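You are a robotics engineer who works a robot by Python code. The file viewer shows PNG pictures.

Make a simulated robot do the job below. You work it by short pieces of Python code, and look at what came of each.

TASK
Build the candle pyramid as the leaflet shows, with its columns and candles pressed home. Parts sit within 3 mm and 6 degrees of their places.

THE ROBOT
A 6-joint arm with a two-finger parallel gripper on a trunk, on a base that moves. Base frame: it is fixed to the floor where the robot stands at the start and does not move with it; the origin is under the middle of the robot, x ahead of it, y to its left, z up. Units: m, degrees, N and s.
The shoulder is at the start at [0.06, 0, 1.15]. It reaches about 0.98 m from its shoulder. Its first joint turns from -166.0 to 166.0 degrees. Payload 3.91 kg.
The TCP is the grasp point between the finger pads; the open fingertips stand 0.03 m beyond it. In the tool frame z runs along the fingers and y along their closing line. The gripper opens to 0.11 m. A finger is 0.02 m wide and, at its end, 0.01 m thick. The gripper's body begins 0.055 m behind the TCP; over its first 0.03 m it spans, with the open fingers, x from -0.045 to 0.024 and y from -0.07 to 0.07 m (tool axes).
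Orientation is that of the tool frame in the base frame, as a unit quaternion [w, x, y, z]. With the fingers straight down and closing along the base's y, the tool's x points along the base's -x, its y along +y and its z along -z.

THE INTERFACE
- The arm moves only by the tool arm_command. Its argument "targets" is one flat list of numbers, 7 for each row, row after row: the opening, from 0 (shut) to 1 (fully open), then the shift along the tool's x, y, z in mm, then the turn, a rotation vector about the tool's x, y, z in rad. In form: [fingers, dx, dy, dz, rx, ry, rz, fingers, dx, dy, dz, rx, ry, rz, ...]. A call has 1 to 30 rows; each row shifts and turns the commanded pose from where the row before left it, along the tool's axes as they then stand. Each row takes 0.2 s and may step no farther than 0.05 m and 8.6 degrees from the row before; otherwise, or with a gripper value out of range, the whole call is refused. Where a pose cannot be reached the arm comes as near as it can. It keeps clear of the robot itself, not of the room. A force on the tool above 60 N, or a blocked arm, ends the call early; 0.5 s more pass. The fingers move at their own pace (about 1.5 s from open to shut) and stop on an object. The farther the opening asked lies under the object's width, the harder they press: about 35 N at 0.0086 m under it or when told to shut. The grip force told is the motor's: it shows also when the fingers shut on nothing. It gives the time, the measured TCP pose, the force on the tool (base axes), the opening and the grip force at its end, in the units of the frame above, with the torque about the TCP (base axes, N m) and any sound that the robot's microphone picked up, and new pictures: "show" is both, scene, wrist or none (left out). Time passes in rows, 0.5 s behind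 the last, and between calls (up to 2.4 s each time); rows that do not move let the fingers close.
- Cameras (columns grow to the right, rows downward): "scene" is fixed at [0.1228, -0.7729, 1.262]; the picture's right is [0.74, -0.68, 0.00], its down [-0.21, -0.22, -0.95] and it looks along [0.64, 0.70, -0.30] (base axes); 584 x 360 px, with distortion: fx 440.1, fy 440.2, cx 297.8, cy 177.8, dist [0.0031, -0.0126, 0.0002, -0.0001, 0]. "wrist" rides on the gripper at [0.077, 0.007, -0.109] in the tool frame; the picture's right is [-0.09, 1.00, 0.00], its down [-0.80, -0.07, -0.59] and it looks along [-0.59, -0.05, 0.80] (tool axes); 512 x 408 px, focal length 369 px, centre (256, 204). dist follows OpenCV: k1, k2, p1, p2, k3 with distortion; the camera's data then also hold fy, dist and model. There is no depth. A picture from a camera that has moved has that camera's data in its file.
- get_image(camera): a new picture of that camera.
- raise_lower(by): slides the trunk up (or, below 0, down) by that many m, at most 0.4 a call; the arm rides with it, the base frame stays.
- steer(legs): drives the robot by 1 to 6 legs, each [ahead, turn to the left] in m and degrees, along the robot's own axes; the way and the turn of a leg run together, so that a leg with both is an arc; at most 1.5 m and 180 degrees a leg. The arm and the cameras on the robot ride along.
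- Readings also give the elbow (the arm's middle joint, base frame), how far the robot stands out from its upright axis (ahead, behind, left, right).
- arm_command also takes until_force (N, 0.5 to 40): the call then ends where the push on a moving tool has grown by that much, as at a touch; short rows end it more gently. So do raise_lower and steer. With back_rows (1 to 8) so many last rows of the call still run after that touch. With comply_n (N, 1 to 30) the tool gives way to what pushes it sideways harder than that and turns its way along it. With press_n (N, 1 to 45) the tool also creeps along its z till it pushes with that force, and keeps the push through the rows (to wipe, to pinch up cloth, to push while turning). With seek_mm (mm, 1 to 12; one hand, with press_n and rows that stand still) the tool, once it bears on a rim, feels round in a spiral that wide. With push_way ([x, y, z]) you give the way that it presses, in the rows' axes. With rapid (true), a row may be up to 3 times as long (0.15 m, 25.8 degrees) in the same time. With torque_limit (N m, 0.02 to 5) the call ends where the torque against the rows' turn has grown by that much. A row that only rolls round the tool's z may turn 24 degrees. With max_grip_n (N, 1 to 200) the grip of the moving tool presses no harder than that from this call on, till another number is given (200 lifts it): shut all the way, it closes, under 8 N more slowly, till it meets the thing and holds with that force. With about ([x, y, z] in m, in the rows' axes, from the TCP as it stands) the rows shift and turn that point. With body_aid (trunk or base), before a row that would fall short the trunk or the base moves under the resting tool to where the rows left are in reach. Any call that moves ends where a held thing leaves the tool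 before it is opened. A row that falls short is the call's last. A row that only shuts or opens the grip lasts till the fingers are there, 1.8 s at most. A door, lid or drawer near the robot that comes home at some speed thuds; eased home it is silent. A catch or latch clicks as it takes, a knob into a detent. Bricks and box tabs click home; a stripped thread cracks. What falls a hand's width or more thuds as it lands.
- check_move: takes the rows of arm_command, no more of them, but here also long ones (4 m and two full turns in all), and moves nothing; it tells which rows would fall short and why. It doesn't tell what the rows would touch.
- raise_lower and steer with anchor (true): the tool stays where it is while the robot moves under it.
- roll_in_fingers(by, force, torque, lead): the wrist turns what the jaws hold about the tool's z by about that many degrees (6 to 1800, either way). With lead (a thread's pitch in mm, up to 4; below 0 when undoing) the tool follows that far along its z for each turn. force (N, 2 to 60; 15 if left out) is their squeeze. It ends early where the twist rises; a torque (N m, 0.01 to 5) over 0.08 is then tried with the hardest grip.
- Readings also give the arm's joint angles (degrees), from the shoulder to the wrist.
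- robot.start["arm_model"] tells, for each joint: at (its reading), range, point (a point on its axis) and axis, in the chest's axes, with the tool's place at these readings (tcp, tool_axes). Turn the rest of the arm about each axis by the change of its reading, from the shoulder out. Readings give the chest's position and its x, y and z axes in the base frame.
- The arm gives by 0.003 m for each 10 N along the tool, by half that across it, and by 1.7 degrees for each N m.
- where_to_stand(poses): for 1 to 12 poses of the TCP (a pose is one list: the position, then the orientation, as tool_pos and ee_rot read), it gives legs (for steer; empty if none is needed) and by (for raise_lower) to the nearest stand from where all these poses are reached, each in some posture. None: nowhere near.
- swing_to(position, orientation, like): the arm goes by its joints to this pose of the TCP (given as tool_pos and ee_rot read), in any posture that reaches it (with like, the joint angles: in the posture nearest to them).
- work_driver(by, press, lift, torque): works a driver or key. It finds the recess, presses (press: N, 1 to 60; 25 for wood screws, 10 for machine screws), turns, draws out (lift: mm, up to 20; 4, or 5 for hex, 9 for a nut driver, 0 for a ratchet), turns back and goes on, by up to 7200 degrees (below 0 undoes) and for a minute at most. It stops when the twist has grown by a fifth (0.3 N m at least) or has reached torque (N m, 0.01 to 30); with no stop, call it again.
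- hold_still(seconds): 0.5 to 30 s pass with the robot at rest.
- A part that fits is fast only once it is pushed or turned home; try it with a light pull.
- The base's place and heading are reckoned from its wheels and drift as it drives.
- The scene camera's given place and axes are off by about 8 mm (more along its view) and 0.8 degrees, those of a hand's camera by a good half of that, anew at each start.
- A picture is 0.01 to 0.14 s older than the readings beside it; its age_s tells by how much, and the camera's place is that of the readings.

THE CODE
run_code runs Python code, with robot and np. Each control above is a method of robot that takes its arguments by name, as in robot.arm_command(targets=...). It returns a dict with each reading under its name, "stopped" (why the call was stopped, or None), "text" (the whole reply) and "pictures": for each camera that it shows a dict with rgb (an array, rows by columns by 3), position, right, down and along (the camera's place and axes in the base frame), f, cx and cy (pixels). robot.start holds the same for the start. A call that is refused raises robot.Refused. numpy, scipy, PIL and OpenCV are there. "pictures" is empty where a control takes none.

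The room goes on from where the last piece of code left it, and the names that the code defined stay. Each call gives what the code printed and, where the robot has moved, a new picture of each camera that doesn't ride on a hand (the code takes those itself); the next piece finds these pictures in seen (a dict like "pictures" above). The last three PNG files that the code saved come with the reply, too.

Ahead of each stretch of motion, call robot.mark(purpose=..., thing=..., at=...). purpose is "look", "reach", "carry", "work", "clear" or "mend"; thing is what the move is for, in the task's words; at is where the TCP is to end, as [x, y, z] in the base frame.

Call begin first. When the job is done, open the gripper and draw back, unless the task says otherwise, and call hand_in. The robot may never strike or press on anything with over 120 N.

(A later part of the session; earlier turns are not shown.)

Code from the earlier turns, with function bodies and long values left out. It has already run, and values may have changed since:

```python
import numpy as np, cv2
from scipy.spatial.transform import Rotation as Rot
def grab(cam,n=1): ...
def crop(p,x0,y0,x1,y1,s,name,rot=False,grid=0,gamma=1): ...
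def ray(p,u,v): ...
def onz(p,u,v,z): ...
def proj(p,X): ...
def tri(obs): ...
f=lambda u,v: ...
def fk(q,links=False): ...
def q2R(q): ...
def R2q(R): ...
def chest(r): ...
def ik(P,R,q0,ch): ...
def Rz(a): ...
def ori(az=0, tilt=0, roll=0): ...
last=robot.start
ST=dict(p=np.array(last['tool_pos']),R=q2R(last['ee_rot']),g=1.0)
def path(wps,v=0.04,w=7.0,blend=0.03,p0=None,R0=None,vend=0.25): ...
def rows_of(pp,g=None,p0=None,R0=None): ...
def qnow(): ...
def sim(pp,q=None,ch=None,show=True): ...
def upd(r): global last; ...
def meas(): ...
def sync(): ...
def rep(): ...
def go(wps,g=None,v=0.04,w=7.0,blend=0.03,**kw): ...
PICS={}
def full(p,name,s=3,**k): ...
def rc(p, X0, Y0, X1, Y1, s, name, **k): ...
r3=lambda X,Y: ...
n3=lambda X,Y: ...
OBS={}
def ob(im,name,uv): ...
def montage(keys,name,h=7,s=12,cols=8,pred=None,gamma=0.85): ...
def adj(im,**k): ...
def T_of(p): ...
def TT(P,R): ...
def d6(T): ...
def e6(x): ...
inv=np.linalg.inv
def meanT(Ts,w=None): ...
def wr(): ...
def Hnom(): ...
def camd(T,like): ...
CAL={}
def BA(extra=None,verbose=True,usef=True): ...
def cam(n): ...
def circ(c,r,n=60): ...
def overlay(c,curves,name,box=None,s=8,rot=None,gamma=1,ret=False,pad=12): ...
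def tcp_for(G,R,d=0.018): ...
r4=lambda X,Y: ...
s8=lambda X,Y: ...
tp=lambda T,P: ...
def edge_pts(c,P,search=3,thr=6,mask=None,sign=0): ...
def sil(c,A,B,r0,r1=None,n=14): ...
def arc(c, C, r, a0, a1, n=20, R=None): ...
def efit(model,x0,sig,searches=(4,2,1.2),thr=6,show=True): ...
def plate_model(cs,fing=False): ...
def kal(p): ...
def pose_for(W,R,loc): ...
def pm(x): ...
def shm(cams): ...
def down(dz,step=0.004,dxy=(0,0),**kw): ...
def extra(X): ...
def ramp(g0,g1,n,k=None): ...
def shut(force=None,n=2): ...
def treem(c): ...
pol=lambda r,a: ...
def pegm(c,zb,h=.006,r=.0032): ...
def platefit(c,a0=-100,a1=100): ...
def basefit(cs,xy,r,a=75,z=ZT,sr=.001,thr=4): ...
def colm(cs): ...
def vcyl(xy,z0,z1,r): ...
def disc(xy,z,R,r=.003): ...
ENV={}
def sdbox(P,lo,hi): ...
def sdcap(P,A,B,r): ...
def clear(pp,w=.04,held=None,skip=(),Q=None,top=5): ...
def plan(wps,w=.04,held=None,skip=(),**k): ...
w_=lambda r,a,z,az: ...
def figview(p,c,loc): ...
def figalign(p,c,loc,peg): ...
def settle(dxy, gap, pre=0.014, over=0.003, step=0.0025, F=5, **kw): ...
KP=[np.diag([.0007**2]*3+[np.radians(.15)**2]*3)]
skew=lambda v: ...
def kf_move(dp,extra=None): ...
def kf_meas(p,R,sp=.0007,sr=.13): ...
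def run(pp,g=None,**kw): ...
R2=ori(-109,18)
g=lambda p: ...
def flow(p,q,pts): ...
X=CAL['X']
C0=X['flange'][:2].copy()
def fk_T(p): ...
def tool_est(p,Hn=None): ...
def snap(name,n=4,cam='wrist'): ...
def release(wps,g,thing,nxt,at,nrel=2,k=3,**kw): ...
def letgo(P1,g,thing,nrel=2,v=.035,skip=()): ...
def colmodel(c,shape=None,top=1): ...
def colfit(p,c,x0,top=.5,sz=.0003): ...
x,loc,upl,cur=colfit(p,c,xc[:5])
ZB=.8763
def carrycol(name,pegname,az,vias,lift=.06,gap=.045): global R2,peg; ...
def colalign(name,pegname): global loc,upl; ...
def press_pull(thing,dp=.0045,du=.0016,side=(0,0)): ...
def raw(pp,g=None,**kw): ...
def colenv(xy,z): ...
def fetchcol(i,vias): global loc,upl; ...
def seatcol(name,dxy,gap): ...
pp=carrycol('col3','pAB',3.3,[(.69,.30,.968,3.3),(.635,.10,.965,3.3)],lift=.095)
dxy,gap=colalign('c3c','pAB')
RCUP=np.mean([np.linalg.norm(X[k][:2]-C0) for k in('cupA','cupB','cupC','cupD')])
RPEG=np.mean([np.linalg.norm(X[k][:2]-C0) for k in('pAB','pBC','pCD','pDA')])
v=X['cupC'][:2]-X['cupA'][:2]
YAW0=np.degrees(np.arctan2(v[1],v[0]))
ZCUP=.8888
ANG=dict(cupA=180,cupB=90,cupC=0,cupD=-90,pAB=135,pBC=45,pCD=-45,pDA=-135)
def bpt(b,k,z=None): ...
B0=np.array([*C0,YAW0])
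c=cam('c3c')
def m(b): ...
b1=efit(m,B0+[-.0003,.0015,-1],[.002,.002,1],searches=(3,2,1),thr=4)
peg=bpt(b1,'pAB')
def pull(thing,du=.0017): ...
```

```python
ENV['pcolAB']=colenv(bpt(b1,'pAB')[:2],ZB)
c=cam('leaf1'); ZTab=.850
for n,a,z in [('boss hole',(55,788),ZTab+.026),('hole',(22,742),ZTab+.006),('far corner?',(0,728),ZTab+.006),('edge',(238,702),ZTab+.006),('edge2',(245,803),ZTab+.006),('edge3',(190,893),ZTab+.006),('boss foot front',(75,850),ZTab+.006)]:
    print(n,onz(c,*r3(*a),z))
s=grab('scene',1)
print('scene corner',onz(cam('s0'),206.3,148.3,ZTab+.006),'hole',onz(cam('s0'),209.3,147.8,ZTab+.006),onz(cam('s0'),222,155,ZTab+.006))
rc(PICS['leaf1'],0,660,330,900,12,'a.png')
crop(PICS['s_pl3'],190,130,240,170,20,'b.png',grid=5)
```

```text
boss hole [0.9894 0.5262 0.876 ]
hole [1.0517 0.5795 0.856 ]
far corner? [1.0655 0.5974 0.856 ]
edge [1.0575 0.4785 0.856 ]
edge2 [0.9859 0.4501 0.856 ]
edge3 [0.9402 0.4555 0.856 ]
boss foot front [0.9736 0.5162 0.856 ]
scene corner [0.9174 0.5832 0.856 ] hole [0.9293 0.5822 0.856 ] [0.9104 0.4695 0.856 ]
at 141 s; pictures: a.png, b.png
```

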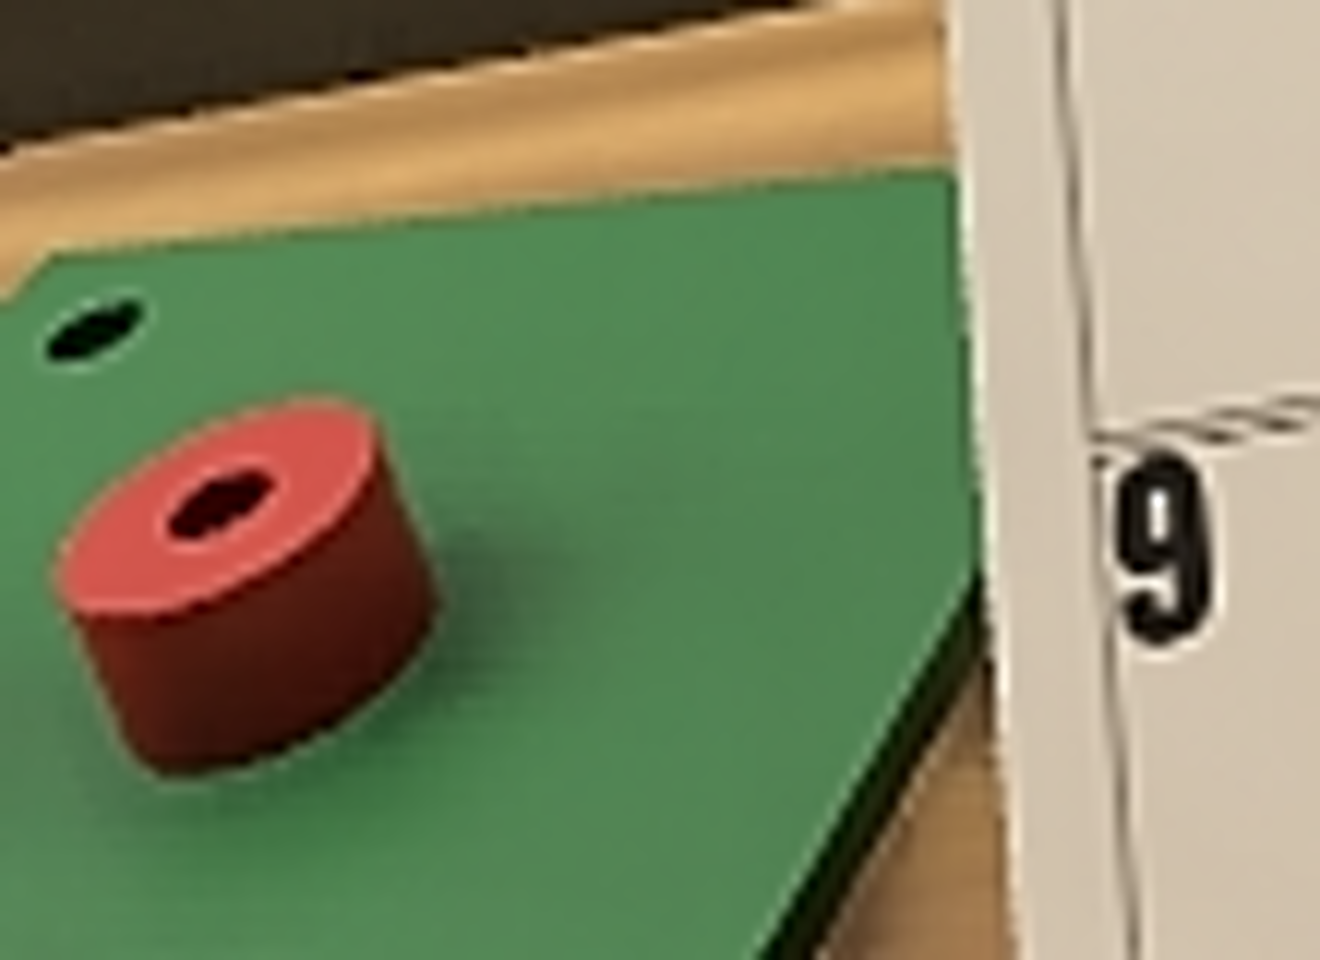

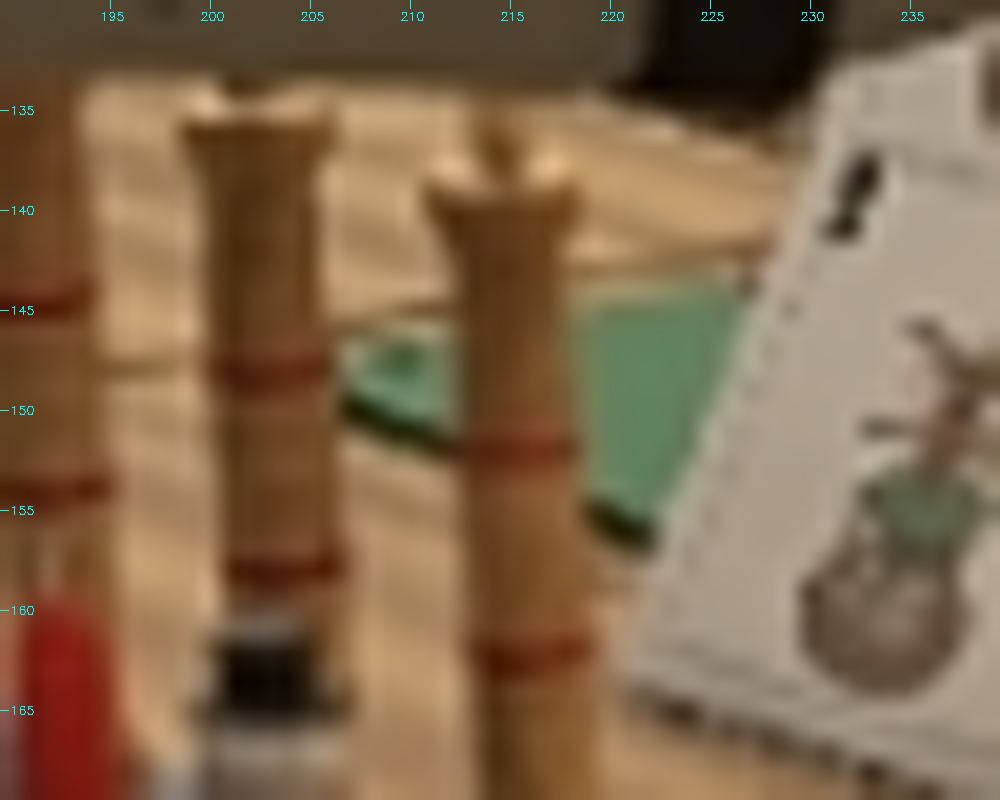

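```python
LBL=onz(cam('tr1'),*OBS[('tr1','leafBL')],.8527); LBR=X['leafBR'].copy(); e=(LBL-LBR)/np.linalg.norm(LBL-LBR); nrm=np.cross(e,[0,0,1]); print(LBL,LBR,np.linalg.norm(LBL-LBR))
def onplane(c,u,v,P,n):
    o,d=ray(c,u,v); return o+d*((P-o)@n)/(d@n)
LTR=onplane(cam('s0'),355.8,89.7,LBR,e); LTL=onplane(cam('s0'),253.3,79,LBL,e); print(LTR,LTL)
lu=(LTR-LBR+LTL-LBL)/2
print([onplane(cam('leaf1'),*r3(*a),LBL,np.cross(e,lu)) for a in [(213,370),(253,895)]])
ENV['leaflet']=np.array([[*(LBL+(LBR-LBL)*a+lu*b),.003] for a in np.r_[0,.02,np.linspace(.05,1,28)] for b in np.linspace(0,1,40)]+[[*(LBL+nrm*a),.003] for a in np.linspace(0,.19,20)])
RF=np.array([.988,.524,.868])
for az in (15,20,25,30,35):
    for tl in (41,44,47):
        R=ori(az,tl); P=tcp_for(RF,R,.02); q,er=ik(P,R,np.array([-35,80,40,0,20,0.]),chest(last))
        if er<1e-4:
            print(az,tl,q.round(0),'cam z %.3f'%(P+R@CAL['H'][:3,3])[2],end=' '); clear([(P,R)],w=.05,Q=[q,q],top=3)
```

```text
[0.8568 0.397  0.8527] [ 0.8801 -0.0218  0.8527] 0.41944546504321184
[ 1.0279 -0.0136  1.114 ] [1.0048 0.4052 1.11  ]
[array([0.9746, 0.4047, 1.0594]), array([0.8856, 0.4001, 0.9033])]
15 44 [-39.  88.  24. -33.  32.  47.] cam z 0.908 clearance mm: [('body', 'leaflet', np.float64(34.4), 0), ('wrist', 'leaflet', np.float64(53.7), 0), ('forearm', 'leaflet', np.float64(70.5), 0)]
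15 47 [-40.  85.  30. -43.  27.  57.] cam z 0.900 clearance mm: [('body', 'leaflet', np.float64(33.8), 0), ('wrist', 'leaflet', np.float64(53.7), 0), ('forearm', 'leaflet', np.float64(71.6), 0)]
20 41 [-38.  88.  21. -22.  33.  33.] cam z 0.916 clearance mm: [('body', 'leaflet', np.float64(26.5), 0), ('wrist', 'leaflet', np.float64(44.1), 0), ('forearm', 'leaflet', np.float64(58.9), 0)]
20 44 [-38.  85.  29. -30.  26.  41.] cam z 0.908 clearance mm: [('body', 'leaflet', np.float64(25.4), 0), ('wrist', 'leaflet', np.float64(43.7), 0), ('forearm', 'leaflet', np.float64(59.9), 0)]
20 47 [-39.  83.  34. -40.  22.  51.] cam z 0.900 clearance mm: [('body', 'leaflet', np.float64(24.3), 0), ('wrist', 'leaflet', np.float64(43.2), 0), ('cam', 'leaflet', np.float64(60.6), 0)]
25 41 [-37.  86.  25. -17.  29.  24.] cam z 0.916 clearance mm: [('body', 'leaflet', np.float64(19.9), 0), ('wrist', 'leaflet', np.float64(34.5), 0), ('forearm', 'leaflet', np.float64(48.6), 0)]
25 44 [-37.  83.  32. -23.  22.  31.] cam z 0.908 clearance mm: [('body', 'leaflet', np.float64(18.1), 0), ('wrist', 'leaflet', np.float64(33.6), 0), ('forearm', 'leaflet', np.float64(49.3), 0)]
25 47 [-38.  82.  37. -33.  17.  40.] cam z 0.900 clearance mm: [('body', 'leaflet', np.float64(16.5), 0), ('wrist', 'leaflet', np.float64(32.7), 0), ('cam', 'leaflet', np.float64(48.9), 0)]
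30 41 [-36.  85.  28.  -9.  27.  13.] cam z 0.916 clearance mm: [('body', 'leaflet', np.float64(16.6), 0), ('wrist', 'leaflet', np.float64(24.8), 0), ('forearm', 'leaflet', np.float64(38.3), 0)]
30 44 [-36.  83.  34. -13.  20.  17.] cam z 0.908 clearance mm: [('body', 'leaflet', np.float64(14.7), 0), ('wrist', 'leaflet', np.float64(23.4), 0), ('forearm', 'leaflet', np.float64(38.7), 0)]
30 47 [-36.  81.  39. -20.  14.  24.] cam z 0.900 clearance mm: [('body', 'leaflet', np.float64(13.2), 0), ('wrist', 'leaflet', np.float64(22.1), 0), ('cam', 'leaflet', np.float64(36.9), 0)]
35 41 [-35.  85.  28.  -1.  26.   1.] cam z 0.916 clearance mm: [('wrist', 'leaflet', np.float64(15.2), 0), ('body', 'leaflet', np.float64(19.1), 0), ('forearm', 'leaflet', np.float64(28.0), 0)]
35 44 [-35.  82.  35.  -1.  19.   1.] cam z 0.908 clearance mm: [('wrist', 'leaflet', np.float64(13.3), 0), ('body', 'leaflet', np.float64(17.6), 0), ('cam', 'leaflet', np.float64(25.9), 0)]
35 47 [-35.  81.  39.  -1.  13.   2.] cam z 0.900 clearance mm: [('wrist', 'leaflet', np.float64(11.5), 0), ('body', 'leaflet', np.float64(16.5), 0), ('cam', 'leaflet', np.float64(23.7), 0)]
at 141 s; pictures: none, as the robot has not moved
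```

```python
KP[0]=KP[0]+np.diag([.001**2]*3+[0]*3)
letgo(ST['p']+[0,0,.075],.37,'column')
Rr=ori(20,42); G=np.array([.988,.524,.857+.018]); Pg=tcp_for(G,Rr,.019); pre=Pg-.04*Rr[:,2]+[-.012,0,.025]
pp=plan([([.66,.25,1.07],ori(8,14)),([.80,.47,1.03],ori(17,36)),(pre,Rr)],w=.05,blend=.04)
```

```text
t 143.2 pos [0.6312 0.0483 1.0593] err mm [ 0.4 -0.9 -1.6] rot [ 0.08 -0.13 -0.03] F [0.2, -0.4, -0.3] T [0.04, 0.01, -0.01] w 0.0404 0.1 q [ -6.9  12.6 129.2   0.2  38.1   3.6] stop None
   joints allow a turn about the tool's z of: [170.0, -170.0]
n 18 maxerr 0.0000 max step [5. 6. 9. 5. 2. 7.] 
 min [-44.  13.  51. -45.  21.   4.] max [ -7.  70. 129.   0.  38.  65.] end [-40.  70.  51. -35.  23.  48.] min|q5| 21
clearance mm: [('tip', 'pcolAB', np.float64(17.6), 1), ('body', 'leaflet', np.float64(32.4), 17), ('finger', 'pcolAB', np.float64(35.6), 1), ('body', 'shaft', np.float64(52.7), 0), ('finger', 'leaflet', np.float64(53.0), 17)]
at 143 s; pictures: scene
```

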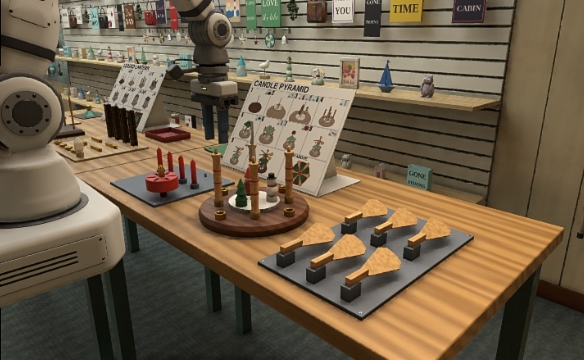

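```python
robot.mark(purpose='reach',thing='roof',at=Pg.tolist())
run(pp,.48)
p=snap('rf0',5); c=cam('rf0'); snap('s_rf0',6,'scene')
def sq(C,yaw,h,n=30):
    P=np.array([[h,h,0],[-h,h,0],[-h,-h,0],[h,-h,0],[h,h,0]])@Rz(yaw).T+C; return [np.linspace(P[i],P[i+1],n) for i in range(4)]
overlay(c,sq(np.array([.988,.524,.857]),-5,.0725)+[circ([.988,.524,.877],.014)],'a.png',box=(40,0,480,280),s=4)
```

```text
t 147.2 pos [0.9385 0.5086 0.9461] err mm [-0.4 -1.9  2.3] rot [-0.08 -0.15  0.19] F [0.3, 0.2, -0.6] T [0.03, 0.01, 0.01] w 0.0523 0.2 q [-39.5  69.3  51.5 -35.6  22.6  48. ] stop None
   joints allow a turn about the tool's z of: [120.0, -220.0]
at 147 s; pictures: scene, a.png
```

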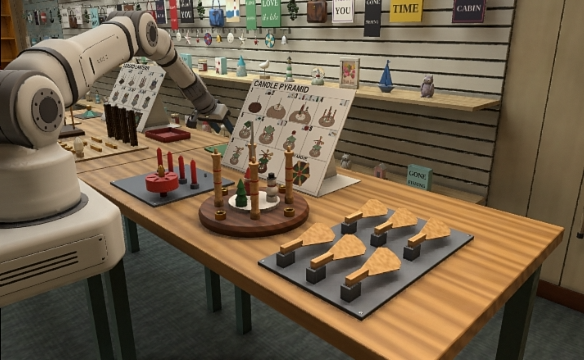

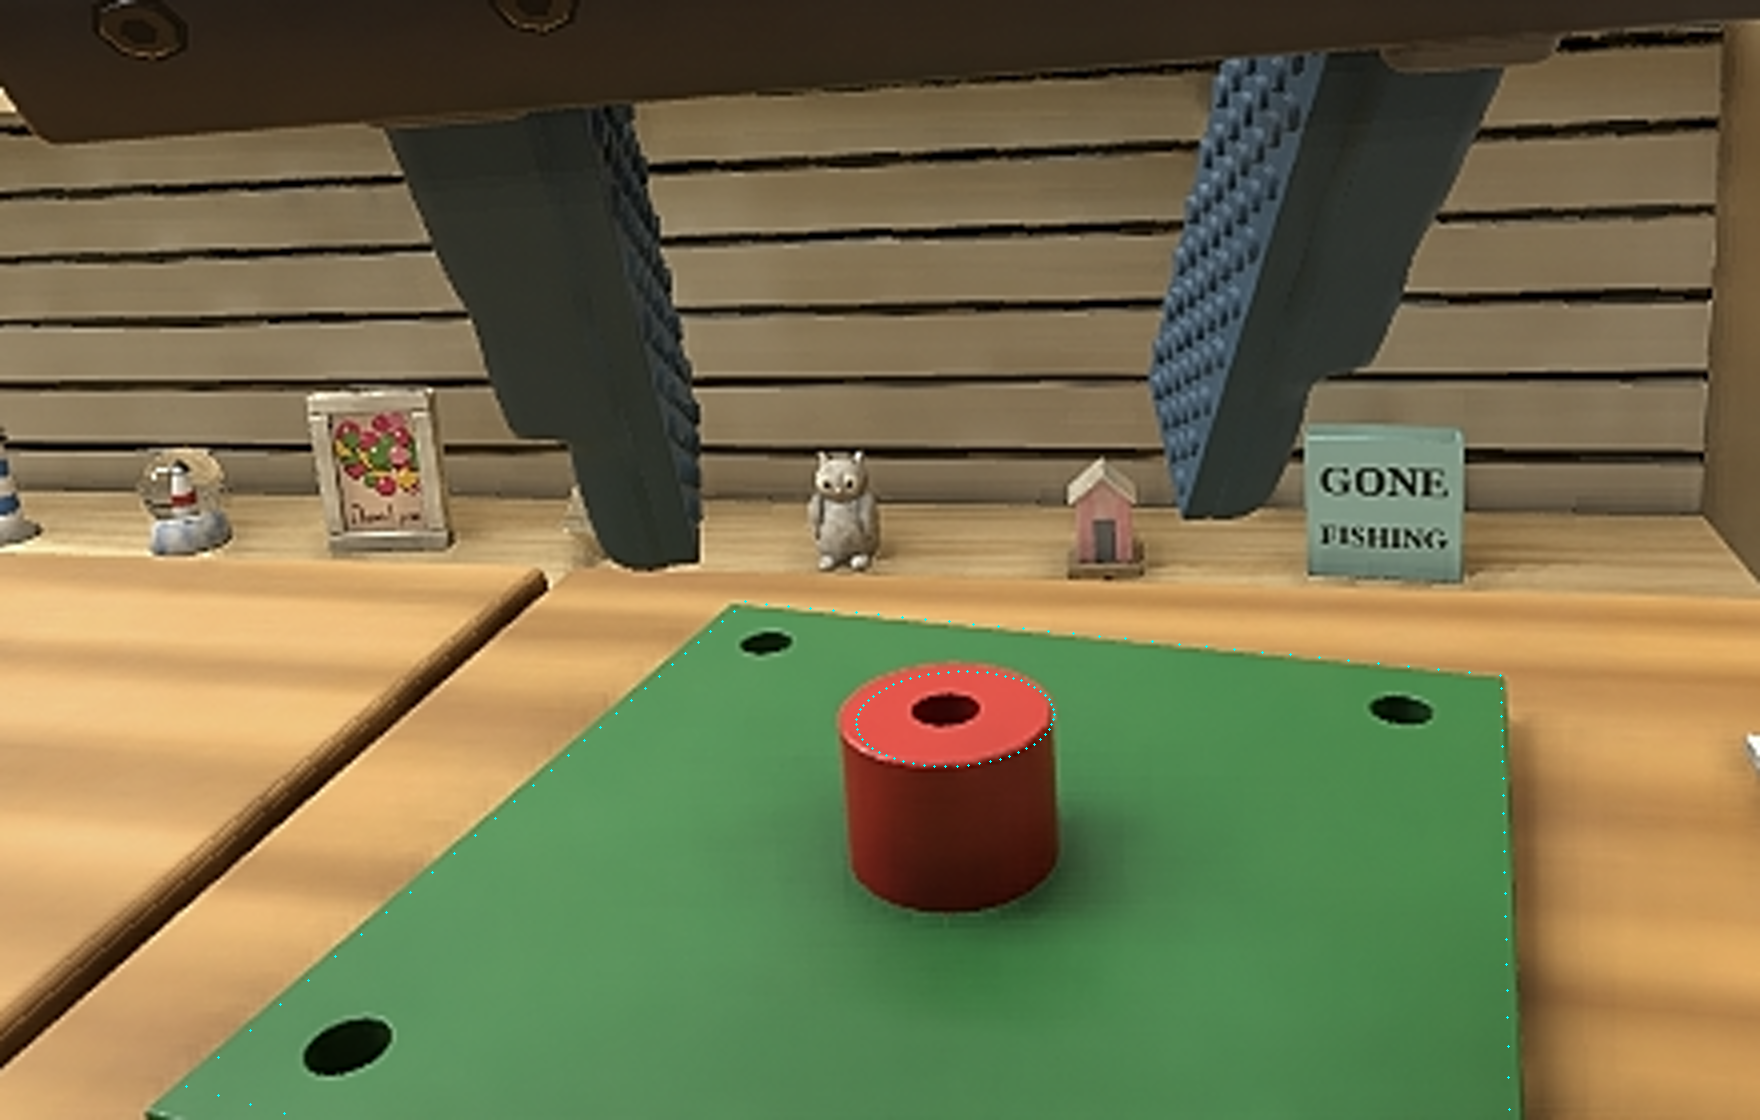

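```python
def roofmodel(c,shape=None,edges=(0,1,3),holes=(0,1,3),boss=True,lim=None):
    def m(x):
        s=x[6:] if shape is None else shape
        R=Rot.from_rotvec([x[4],x[5],0]).as_matrix()@Rz(x[3]); C=x[:3]; up=R[:,2]; out=[]
        P=np.array([[1,1,0],[-1,1,0],[-1,-1,0],[1,-1,0],[1,1,0]])
        for i in edges: out.append((c,C+np.linspace(P[i],P[i+1],40)[2:-2]*s[0]@R.T))
        for i in holes: out.append((c,arc(c,C+R@P[i]*RPEG/2**.5,s[1],-180,180,24,R)))
        if boss: out+=[(c,arc(c,C,s[2],-60,60,20,R)),(c,arc(c,C+up*s[3],s[2],-180,180,40,R))]+[(c,k) for k in sil(c,C+up*.002,C+up*.018,s[2],n=8)]
        return out
    return m
# edges: 0 = left (+y), 1 = near (-x), 2 = right (-y), 3 = far (+x); holes: 0 far left, 1 near left, 2 near right, 3 far right
m=roofmodel(c,edges=(0,2,3))
xr=efit(m,[.988,.525,.857,-5,0,0,.0735,.0047,.015,.0215],[.003,.003,.002,1,.003,.003,.002,.0005,.001,.002],searches=(5,3,1.5,1))
overlay(c,[k[1] for k in m(xr)],'a.png',box=(40,0,480,160),s=4)
```

```text
fit [ 0.984   0.5243  0.858  -4.617  -0.0004  0.0003  0.0733  0.0049  0.0147  0.0217] sd [0.0002 0.0001 0.0001 0.0547 0.0007 0.0008 0.0001 0.     0.     0.0001] n 246 med px 0.11
at 147 s; pictures: a.png
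```

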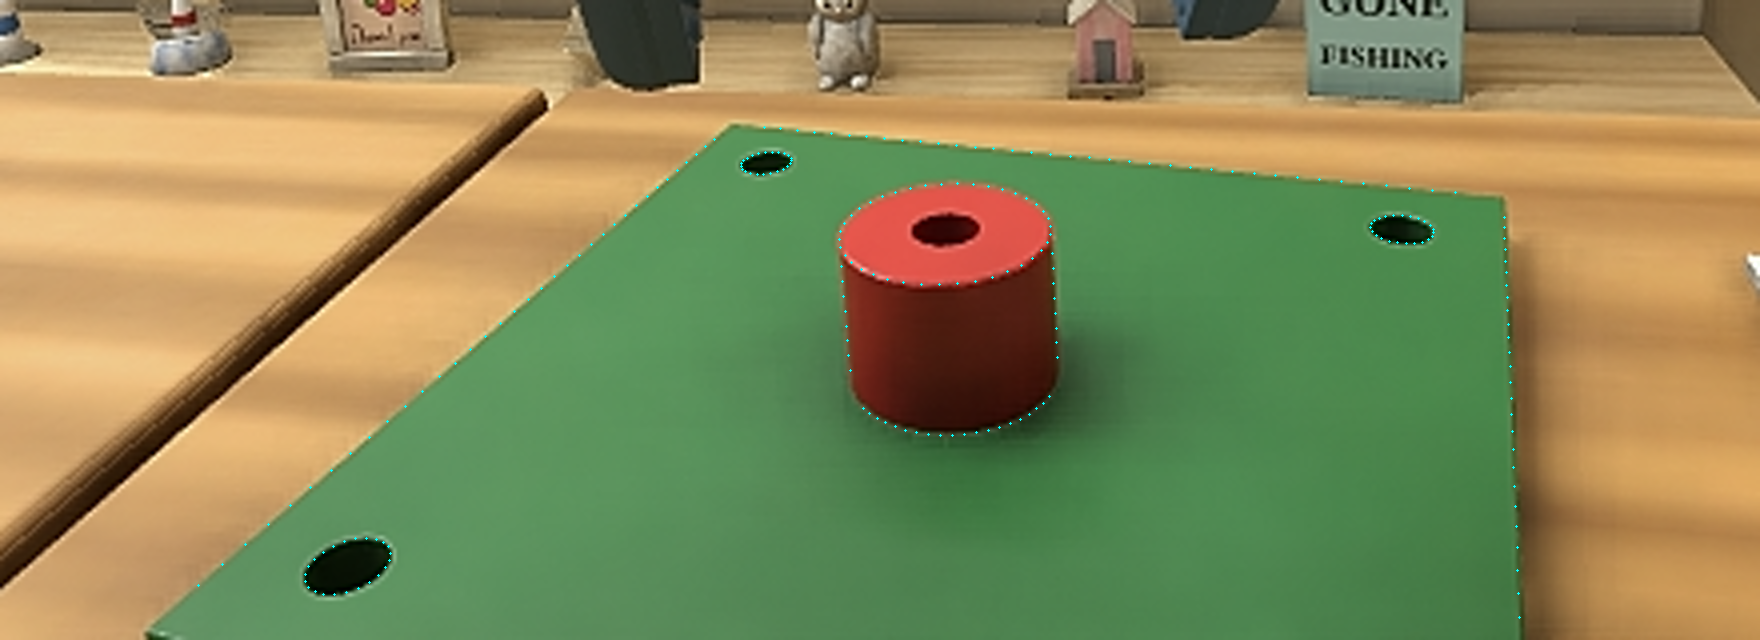

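```python
RS=xr[6:].copy(); G=np.array([xr[0],xr[1],xr[2]+.0195]); Pg=tcp_for(G,Rr,.0175)
pp=plan([(Pg-.02*Rr[:,2]+[0,0,.004],Rr),(Pg,Rr)],w=.05,v=.016,blend=.008)
robot.mark(purpose='reach',thing='roof',at=Pg.tolist())
run(pp,.44)
p=snap('rf1',4); c=cam('rf1')
m=roofmodel(c,RS,edges=(0,1,2),holes=(1,))
x1=efit(m,xr[:6],[.003,.003,.002,.3,.003,.003],searches=(5,3,1.5,1))
overlay(c,[k[1] for k in m(x1)],'a.png',box=(0,0,512,280),s=3)
Tt=tool_est(p); print('axis point in hand',(inv(Tt)@np.r_[x1[:2],x1[2]+.0195,1])[:3],'corner above roof',tp(Tt,[.01,0,.03])[0][2]-x1[2])
```

```text
n 7 maxerr 0.0000 max step [0. 3. 6. 2. 2. 3.] 
 min [-40.  69.  27. -36.  23.  36.] max [-38.  85.  52. -25.  30.  48.] end [-38.  85.  27. -25.  30.  36.] min|q5| 23
clearance mm: [('body', 'leaflet', np.float64(28.3), 6), ('wrist', 'leaflet', np.float64(47.8), 6), ('finger', 'leaflet', np.float64(51.7), 0), ('forearm', 'leaflet', np.float64(64.5), 6), ('cam', 'leaflet', np.float64(65.7), 6)]
t 149.3 pos [0.973  0.5214 0.8907] err mm [-0.   1.1  0.2] rot [-0.08 -0.15  0.19] F [1.0, 0.7, -0.7] T [0.0, 0.0, -0.02] w 0.0485 0.1 q [-38.5  84.8  27.4 -25.5  29.6  36.3] stop None
   joints allow a turn about the tool's z of: [130.0, -210.0]
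fit [ 0.984   0.5248  0.8577 -4.6515 -0.001  -0.0035] sd [0.0001 0.     0.     0.0389 0.0006 0.0008] n 185 med px 0.20
axis point in hand [ 0.0006 -0.0001  0.0183] corner above roof 0.00450669736441589
at 149 s; pictures: scene, a.png
```

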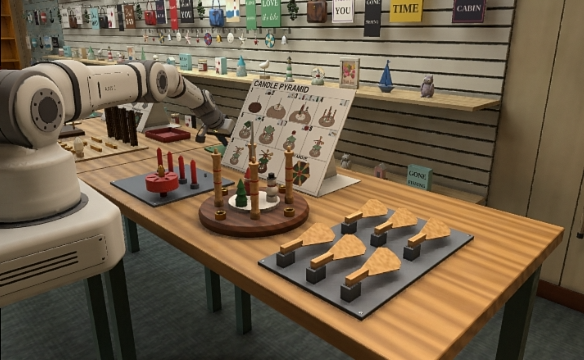

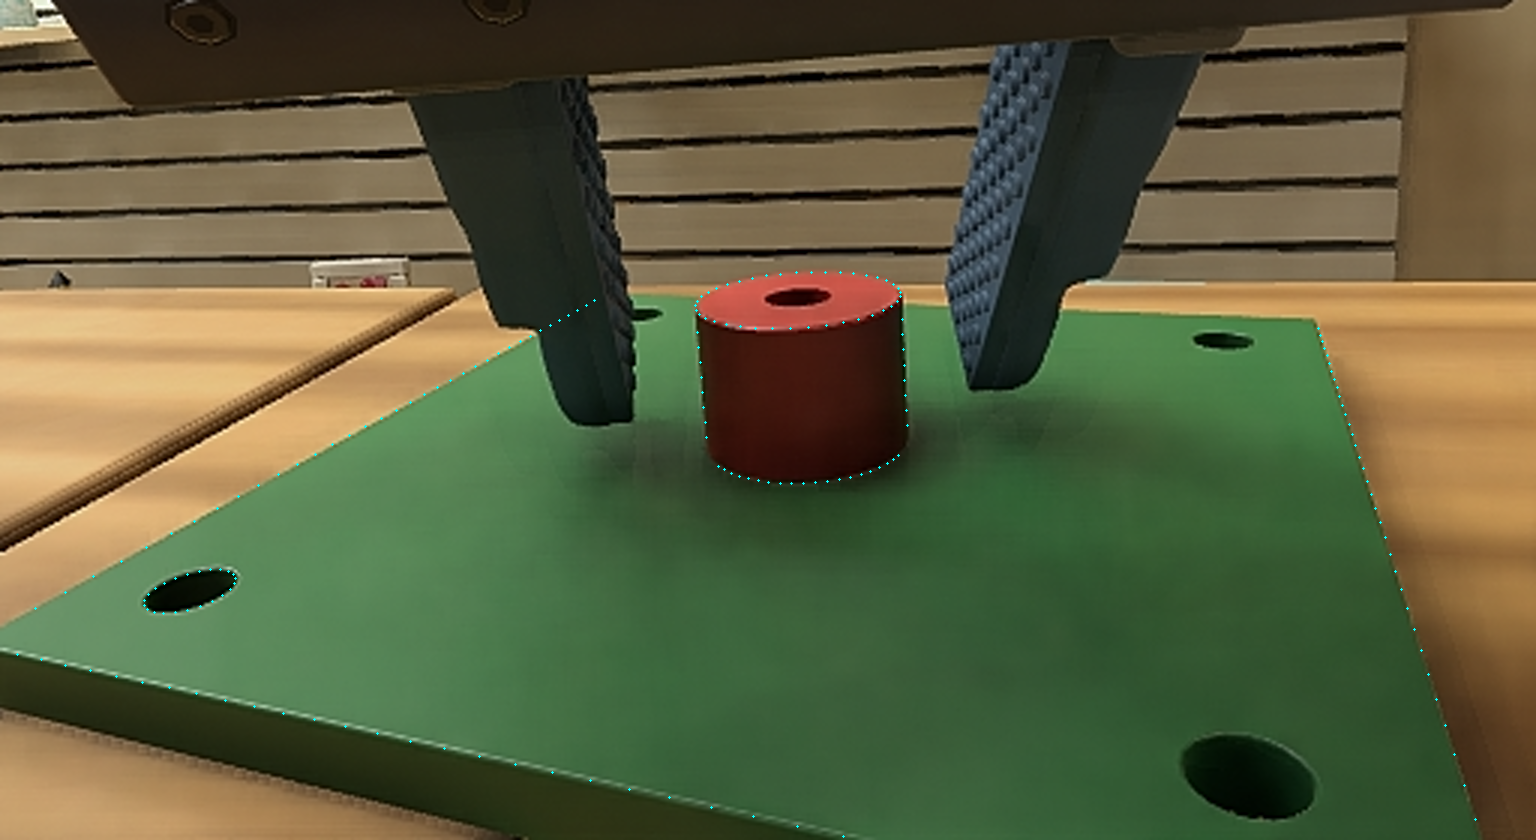

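```python
P=ST['p']-[0,0,.0012]
run([(P,ST['R'])]*3,[.35,0,0])
p=snap('rf2',4); c=cam('rf2')
def rooffit(c,x0,sig=(.003,.003,.002,1,.01,.01)):
    m0=roofmodel(c,RS,edges=(0,1,2),holes=(1,2,3),boss=False)
    def m(x):
        o=m0(x); R=Rot.from_rotvec([x[4],x[5],0]).as_matrix(); o[0]=(c,o[0][1][12:]); return o+[(c,arc(c,x[:3],RS[2],-50,50,16,R)),(c,arc(c,x[:3]+R[:,2]*RS[3],RS[2],-50,50,16,R))]
    x=efit(m,x0,sig,searches=(5,3,1.5,1)); Tt=T_of(c)@inv(CAL['H'])
    return x,inv(Tt)@TT(x[:3],Rot.from_rotvec([x[4],x[5],0]).as_matrix()@Rz(x[3])),[k[1] for k in m(x)]
x2,Troof,cur=rooffit(c,x1); overlay(c,cur,'a.png',box=(0,0,512,280),s=3); print(Troof)
Rl=Troof[:3,:3];Cl=Troof[:3,3]
held=[(Cl+Rl@[a,-.069,-.004],Cl+Rl@[a,.069,-.004],.005) for a in np.linspace(-.069,.069,12)]
def roofpose(C,yaw):
    T=TT(np.array(C,float),Rz(yaw))@inv(Troof); return T[:3,3],T[:3,:3]
side=roofpose([b1[0]-.075,b1[1]+.125,1.096],b1[2])
wps=[roofpose([.98,.526,.90],x2[3]),roofpose([.89,.53,.99],x2[3]),roofpose([.78,.49,1.06],x2[3]),side]
pp=plan(wps,w=.028,held=held,blend=.035)
Q=sim(pp,show=False); sim(path([roofpose([*b1[:2],1.096],b1[2]),roofpose([*b1[:2],1.009],b1[2])],p0=side[0],R0=side[1],v=.01),q=Q[-1])
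```

```text
t 150.4 pos [0.9733 0.5216 0.8898] err mm [0.4 1.  0.2] rot [-0.04 -0.08 -0.24] F [0.5, 0.5, -0.7] T [-0.03, 0.06, -0.01] w 0.0275 34.7 q [-38.6  85.1  27.  -26.   30.   37.1] stop None
   mean force: [-0.63, -0.6, -0.04] | joints allow a turn about the tool's z of: [130.0, -210.0]
fit [ 0.983   0.5249  0.8573 -3.7182 -0.0005 -0.0002] sd [0.0001 0.     0.     0.0272 0.0005 0.0006] n 186 med px 0.15
[[-0.6803 -0.2963 -0.6704  0.0132]
 [-0.3982  0.9173 -0.0014  0.0003]
 [ 0.6154  0.266  -0.742   0.0314]
 [ 0.      0.      0.      1.    ]]
n 20 maxerr 0.0000 max step [ 6.  7. 10. 39.  3. 35.] 
 min [ -47.   -6.   27. -260.    5.   37.] max [-11.  85. 149. -26.  30. 243.] end [ -11.   -6.  149. -260.   15.  243.] min|q5| 5
clearance mm: [('body', 'leaflet', np.float64(31.2), 0), ('held11', 'leaflet', np.float64(39.1), 5), ('held10', 'leaflet', np.float64(40.7), 0), ('held9', 'leaflet', np.float64(42.2), 0), ('held8', 'leaflet', np.float64(43.7), 0)]
n 26 maxerr 0.0000 max step [2. 2. 1. 3. 1. 4.] 
 min [ -11.   -6.  138. -279.   15.  213.] max [  14.   17.  149. -254.   31.  245.] end [  14.   17.  140. -254.   31.  213.] min|q5| 15
at 150 s; pictures: scene, a.png
```

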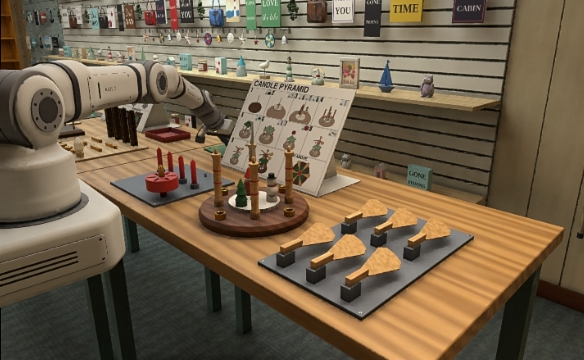

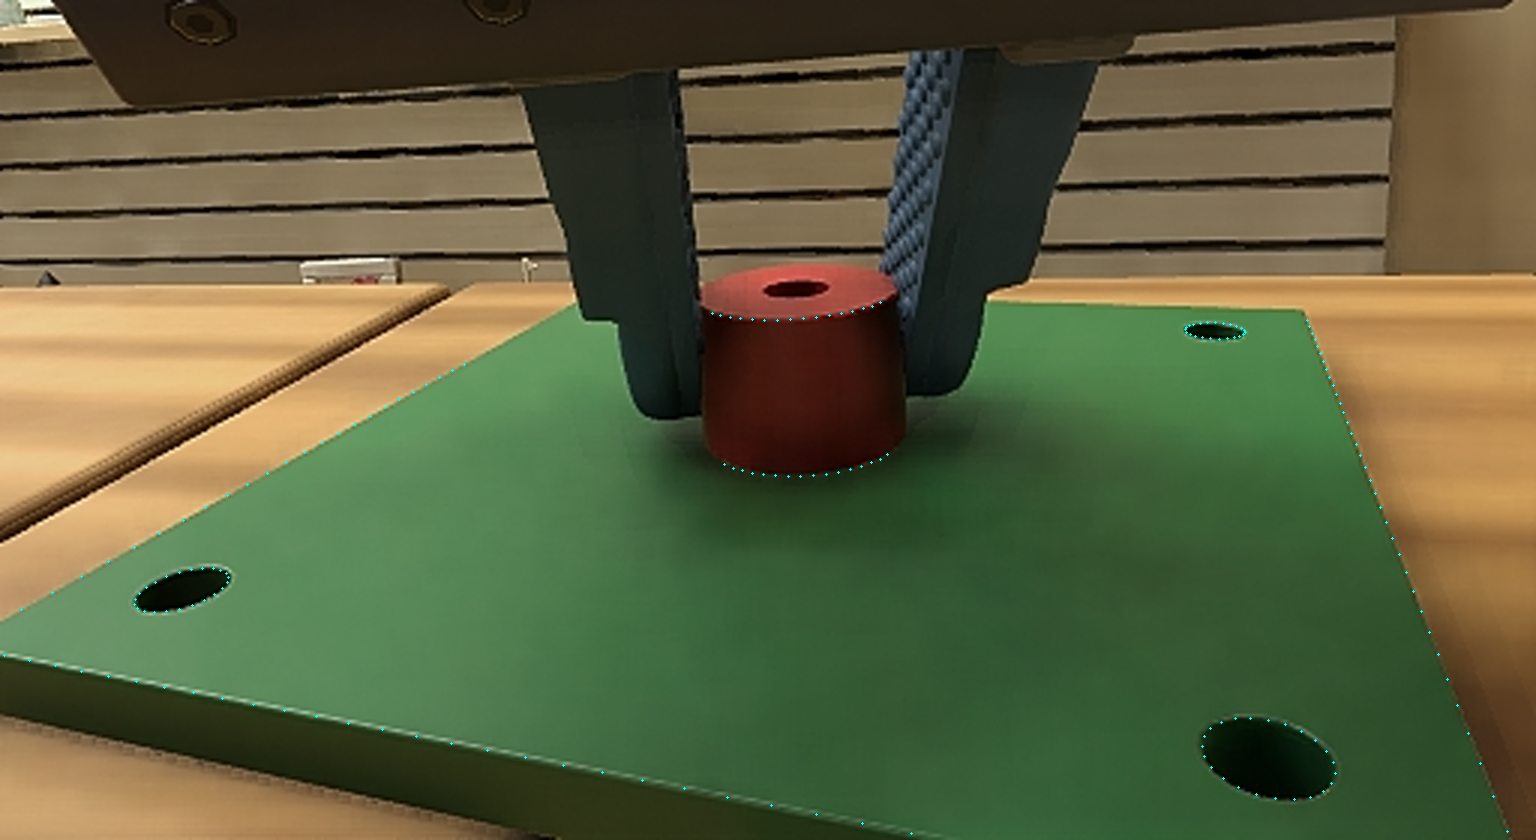

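```python
yw=b1[2]-90
hov=roofpose([*b1[:2],1.094],yw)
wps=[roofpose([.98,.526,.90],x2[3]),roofpose([.885,.53,.99],x2[3]),roofpose([.78,.46,1.06],x2[3]-12),roofpose([.73,.22,1.11],-55),roofpose([b1[0]+.005,b1[1]+.03,1.11],yw),hov]
pp=plan(wps,w=.028,held=held,blend=.035)
Q=sim(pp,show=False); pd=path([roofpose([*b1[:2],1.009],yw)],p0=hov[0],R0=hov[1],v=.01); Q2=sim(pd,q=Q[-1]); clear(pd,.028,None,(),Q2)
```

```text
n 22 maxerr 0.0000 max step [ 4.  7. 10.  6.  3.  9.] 
 min [-48.  11.  27. -62.  24.  37.] max [-19.  85. 128. -26.  52. 122.] end [-19.  11. 128. -61.  48. 122.] min|q5| 24
clearance mm: [('held6', 'shaft', np.float64(12.5), 21), ('held5', 'shaft', np.float64(13.5), 21), ('held7', 'shaft', np.float64(17.8), 21), ('held4', 'shaft', np.float64(20.7), 21), ('held8', 'shaft', np.float64(22.0), 20)]
n 11 maxerr 0.0000 max step [0. 1. 0. 1. 1. 2.] 
 min [-19.  11. 128. -73.  43. 122.] max [-19.  22. 131. -61.  48. 140.] end [-19.  22. 131. -73.  43. 140.] min|q5| 43
clearance mm: [('tip', 'shaft', np.float64(10.3), 7), ('finger', 'shaft', np.float64(10.4), 7), ('body', 'shaft', np.float64(39.5), 10), ('bulge', 'shaft', np.float64(39.5), 10), ('cam', 'pcolAB', np.float64(78.7), 10)]
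at 150 s; pictures: none, as the robot has not moved
```

```python
robot.mark(purpose='carry',thing='roof',at=roofpose([*b1[:2],1.009],yw)[0].tolist())
run(pp,0)
p=snap('rf3',4); c=cam('rf3'); snap('s_rf3',8,'scene'); cs_=cam('s_rf3')
T=tool_est(p)@Troof; print(T[:3,3],Rot.from_matrix(T[:3,:3]).as_euler('xyz',degrees=True),b1,yw)
x3,Troof3,cur=rooffit(c,np.r_[T[:3,3],yw,0,0]); print(d6(inv(Troof)@Troof3))
overlay(c,cur,'a.png',box=(0,0,512,280),s=3)
T=tool_est(p)@Troof3
overlay(cs_,sq(T[:3,3],x3[3],RS[0])+[bpt(b1,k,ZB+.137) for k in ANG if k[0]=='p']+[bpt(b1,k) for k in ANG if k[0]=='c']+[np.r_[b1[:2],1.073]],'b.png',box=(190,85,320,235),s=8)
```

```text
t 155.3 pos [0.6878 0.0116 1.1246] err mm [-1.9 -0.1 -1.5] rot [ 0.13 -0.22 -0.13] F [0.5, 0.5, -1.0] T [0.01, 0.04, 0.01] w 0.0275 34.7 q [-19.2  11.5 128.3 -61.2  48.  122.7] stop None
   joints allow a turn about the tool's z of: [50.0, -290.0]
[0.6945 0.003  1.0919] [  0.2381   0.1299 -80.7254] [0.696  0.0024 9.371 ] -80.62896124494894
fit [  0.6944   0.0034   1.0918 -80.7076   0.0036  -0.003 ] sd [0.     0.0001 0.     0.0303 0.0006 0.0007] n 177 med px 0.17
[-0.347   0.0011 -0.0375 -0.0337  0.0437  0.0179]
at 155 s; pictures: scene, a.png, b.png
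```

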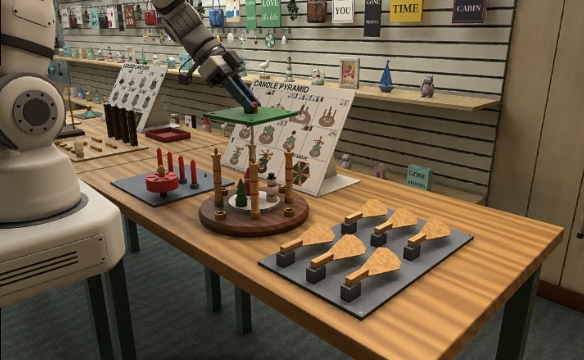

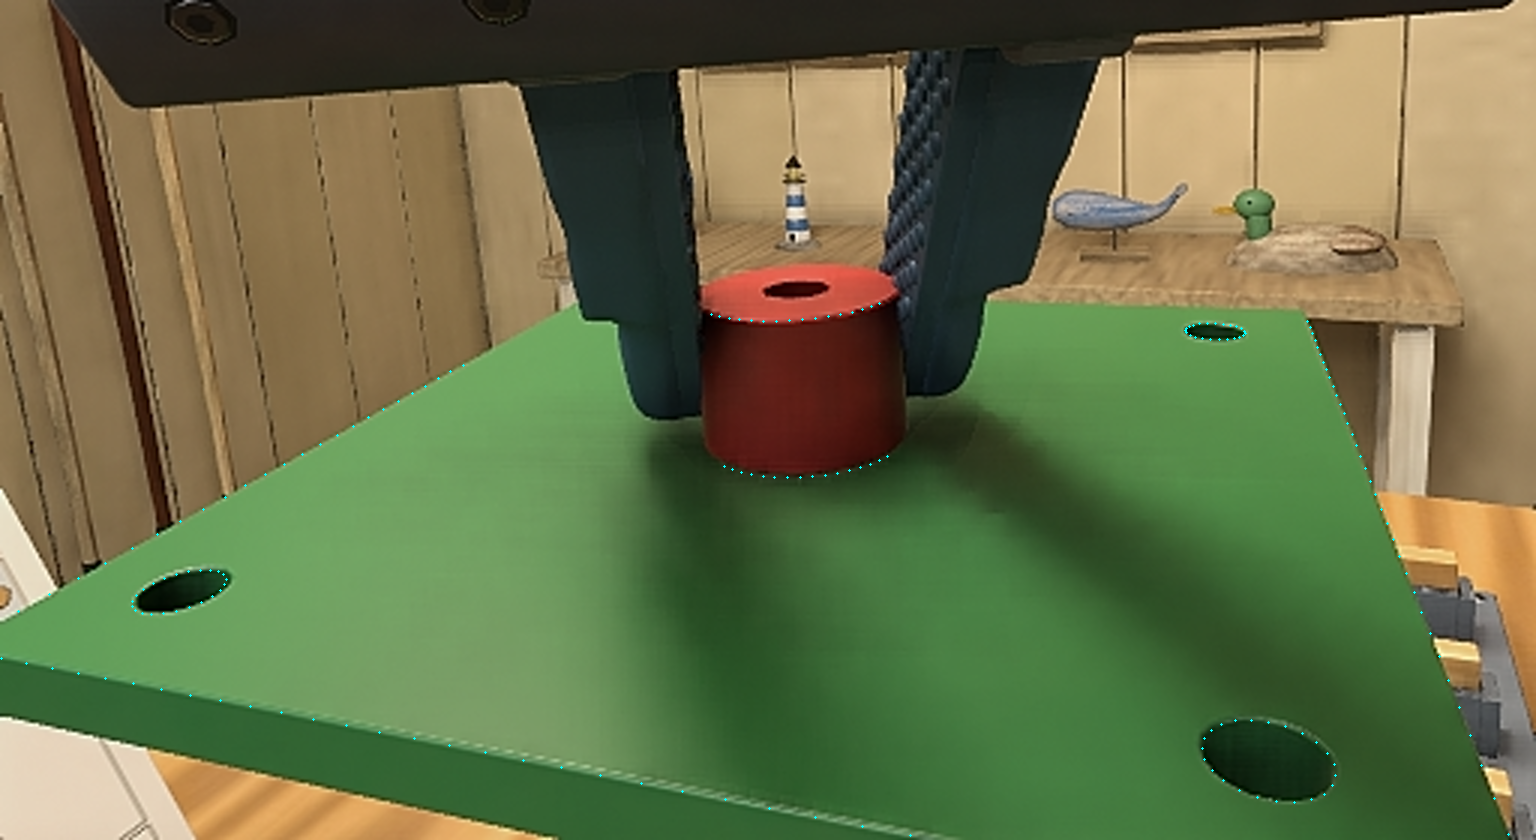

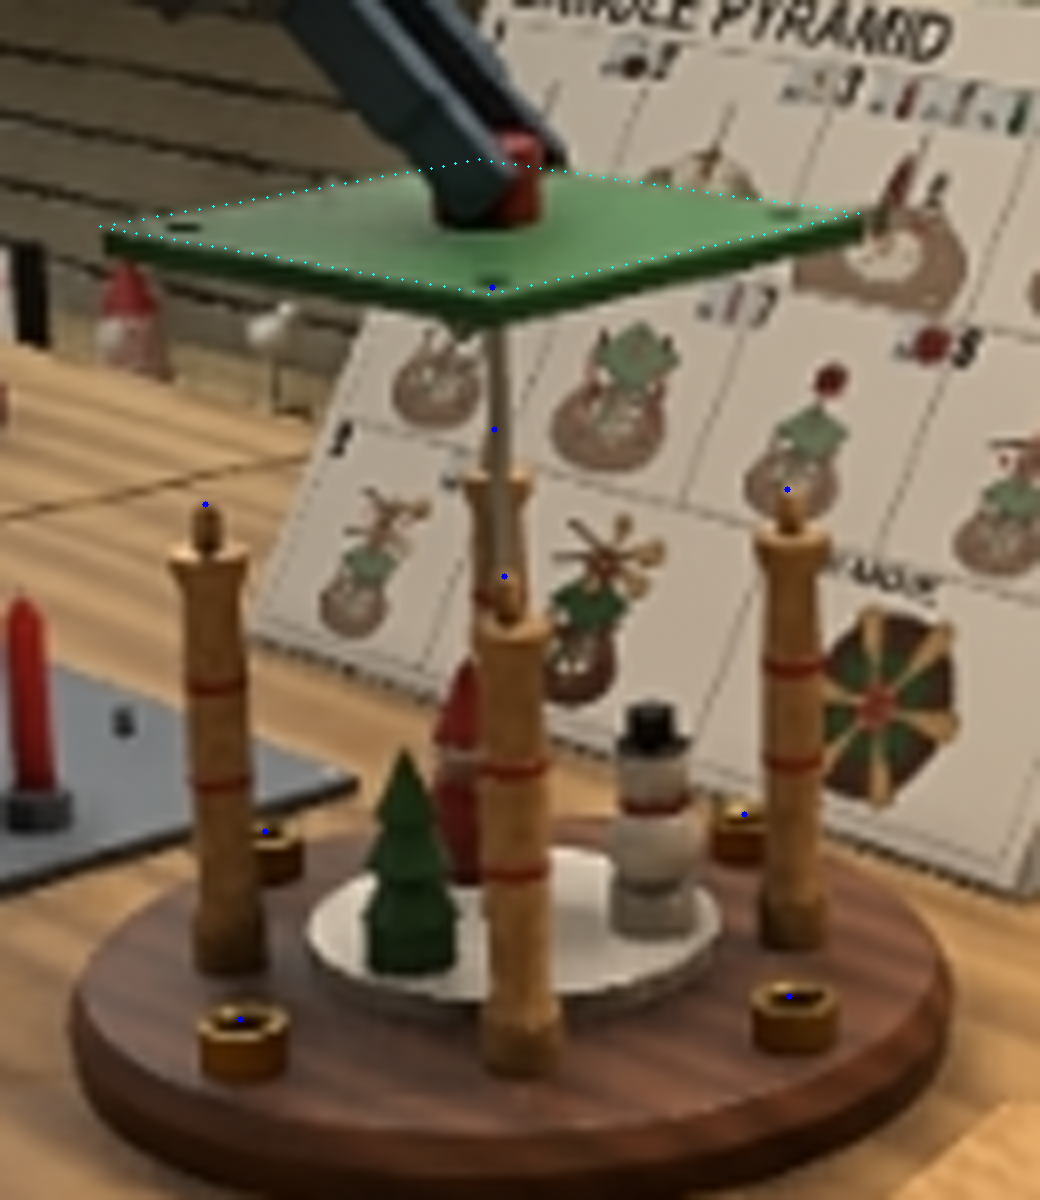

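```python
def scenebase(c,b0,cols=True):
    def m(b):
        o=[(c,s) for s in sil(c,[b[0],b[1],1.03],[b[0],b[1],1.058],.003,n=10)]
        for k in ('cupA','cupD'): o+=[(c,s) for s in sil(c,bpt(b,k,ZB+.002),bpt(b,k,ZB+.010),.0118,n=5)]+[(c,arc(c,bpt(b,k,ZB),.0118,-60,60,8))]
        o+=[(c,arc(c,[b[0],b[1],.851],b[3],-85,85,60))]
        return o
    return efit(m,np.r_[b0[:3],.13],[.002,.002,1,.003],searches=(2,1.2))
s0=scenebase(cam('s0'),B0); s1=scenebase(cam('s_c3'),b1); s2=scenebase(cs_,b1); print(s1-s0,s2-s0)
def m(x):
    e=sq(np.array([x[0],x[1],x[2]]),x[3],RS[0],40); e2=sq(np.array([x[0],x[1],x[2]-.008]),x[3],RS[0],40); mid=lambda k:np.mean(k,0)
    near=sorted(range(4),key=lambda i:np.linalg.norm(mid(e[i])-cs_['position']))
    o=[(cs_,e[i][2:-2]) for i in range(4)]+[(cs_,e2[i][2:-2]) for i in near[:2]]; return o
xs=efit(m,[*T[:3,3],x3[3]],[.002,.002,.0005,.3],searches=(1.5,1)); print(xs[:3]-T[:3,3])
```

```text
fit [ 0.6966 -0.0004 10.1283  0.1273] sd [0.0003 0.0004 0.196  0.0003] n 114 med px 0.11
fit [0.6953 0.0004 9.4743 0.1272] sd [0.0003 0.0004 0.2028 0.0003] n 115 med px 0.10
fit [0.695  0.0001 9.7007 0.1272] sd [0.0003 0.0004 0.2083 0.0003] n 114 med px 0.11
[-0.0013  0.0008 -0.654  -0.    ] [-0.0015  0.0004 -0.4277 -0.    ]
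fit [  0.6927   0.0007   1.0917 -80.6842] sd [0.0012 0.0016 0.0004 0.246 ] n 197 med px 0.20
[-0.0017 -0.0027 -0.0001]
at 155 s; pictures: none, as the robot has not moved
```

```python
B=np.array([.6958,.0019,9.45]); P=ST['p'].copy(); R=ST['R'].copy(); d=np.array([.0014,-.0015,0])
zs=[.002,.004,.007,.010,.013,.016,.021]+list(np.arange(.026,.067,.005))+list(np.arange(.069,.0875,.0025))
pp=[(P+d*min(1,(i+1)/2)-[0,0,z],R) for i,z in enumerate(zs)]; print(len(pp))
r=run(pp,until_force=5)
p=snap('rf4',3); c=cam('rf4'); T=tool_est(p)@Troof3; print(T[:3,3])
x4_,Tr4,cur=rooffit(c,np.r_[T[:3,3],x3[3],0,0]); overlay(c,cur,'a.png',box=(0,0,512,280),s=3)
snap('s_rf4',6,'scene'); crop(PICS['s_rf4'],190,95,320,235,8,'b.png')
```

```text
24
t 160.8 pos [0.6894 0.01   1.0416] err mm [-0.2 -0.6  3.7] rot [-0.24  0.1   0.19] F [-0.9, 0.3, 1.1] T [0.05, 0.15, 0.03] w 0.0275 34.8 q [-18.9  22.1 131.1 -73.7  42.8 139.7] stop stopped in row 24: the force on the tool changed by as much as was asked; the commanded pose now lies on the row's line, as far along as the tool got
   joints allow a turn about the tool's z of: [30.0, -310.0] | stopped in row 24: the force on the tool changed by as much as was asked; the commanded pose now lies on the row's line, as far along as the tool got
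[0.6963 0.0016 1.0091]
fit [  0.6963   0.0013   1.0092 -80.4453  -0.0044   0.0004] sd [0.     0.0001 0.     0.0355 0.0009 0.0009] n 164 med px 0.28
at 161 s; pictures: scene, a.png, b.png
```

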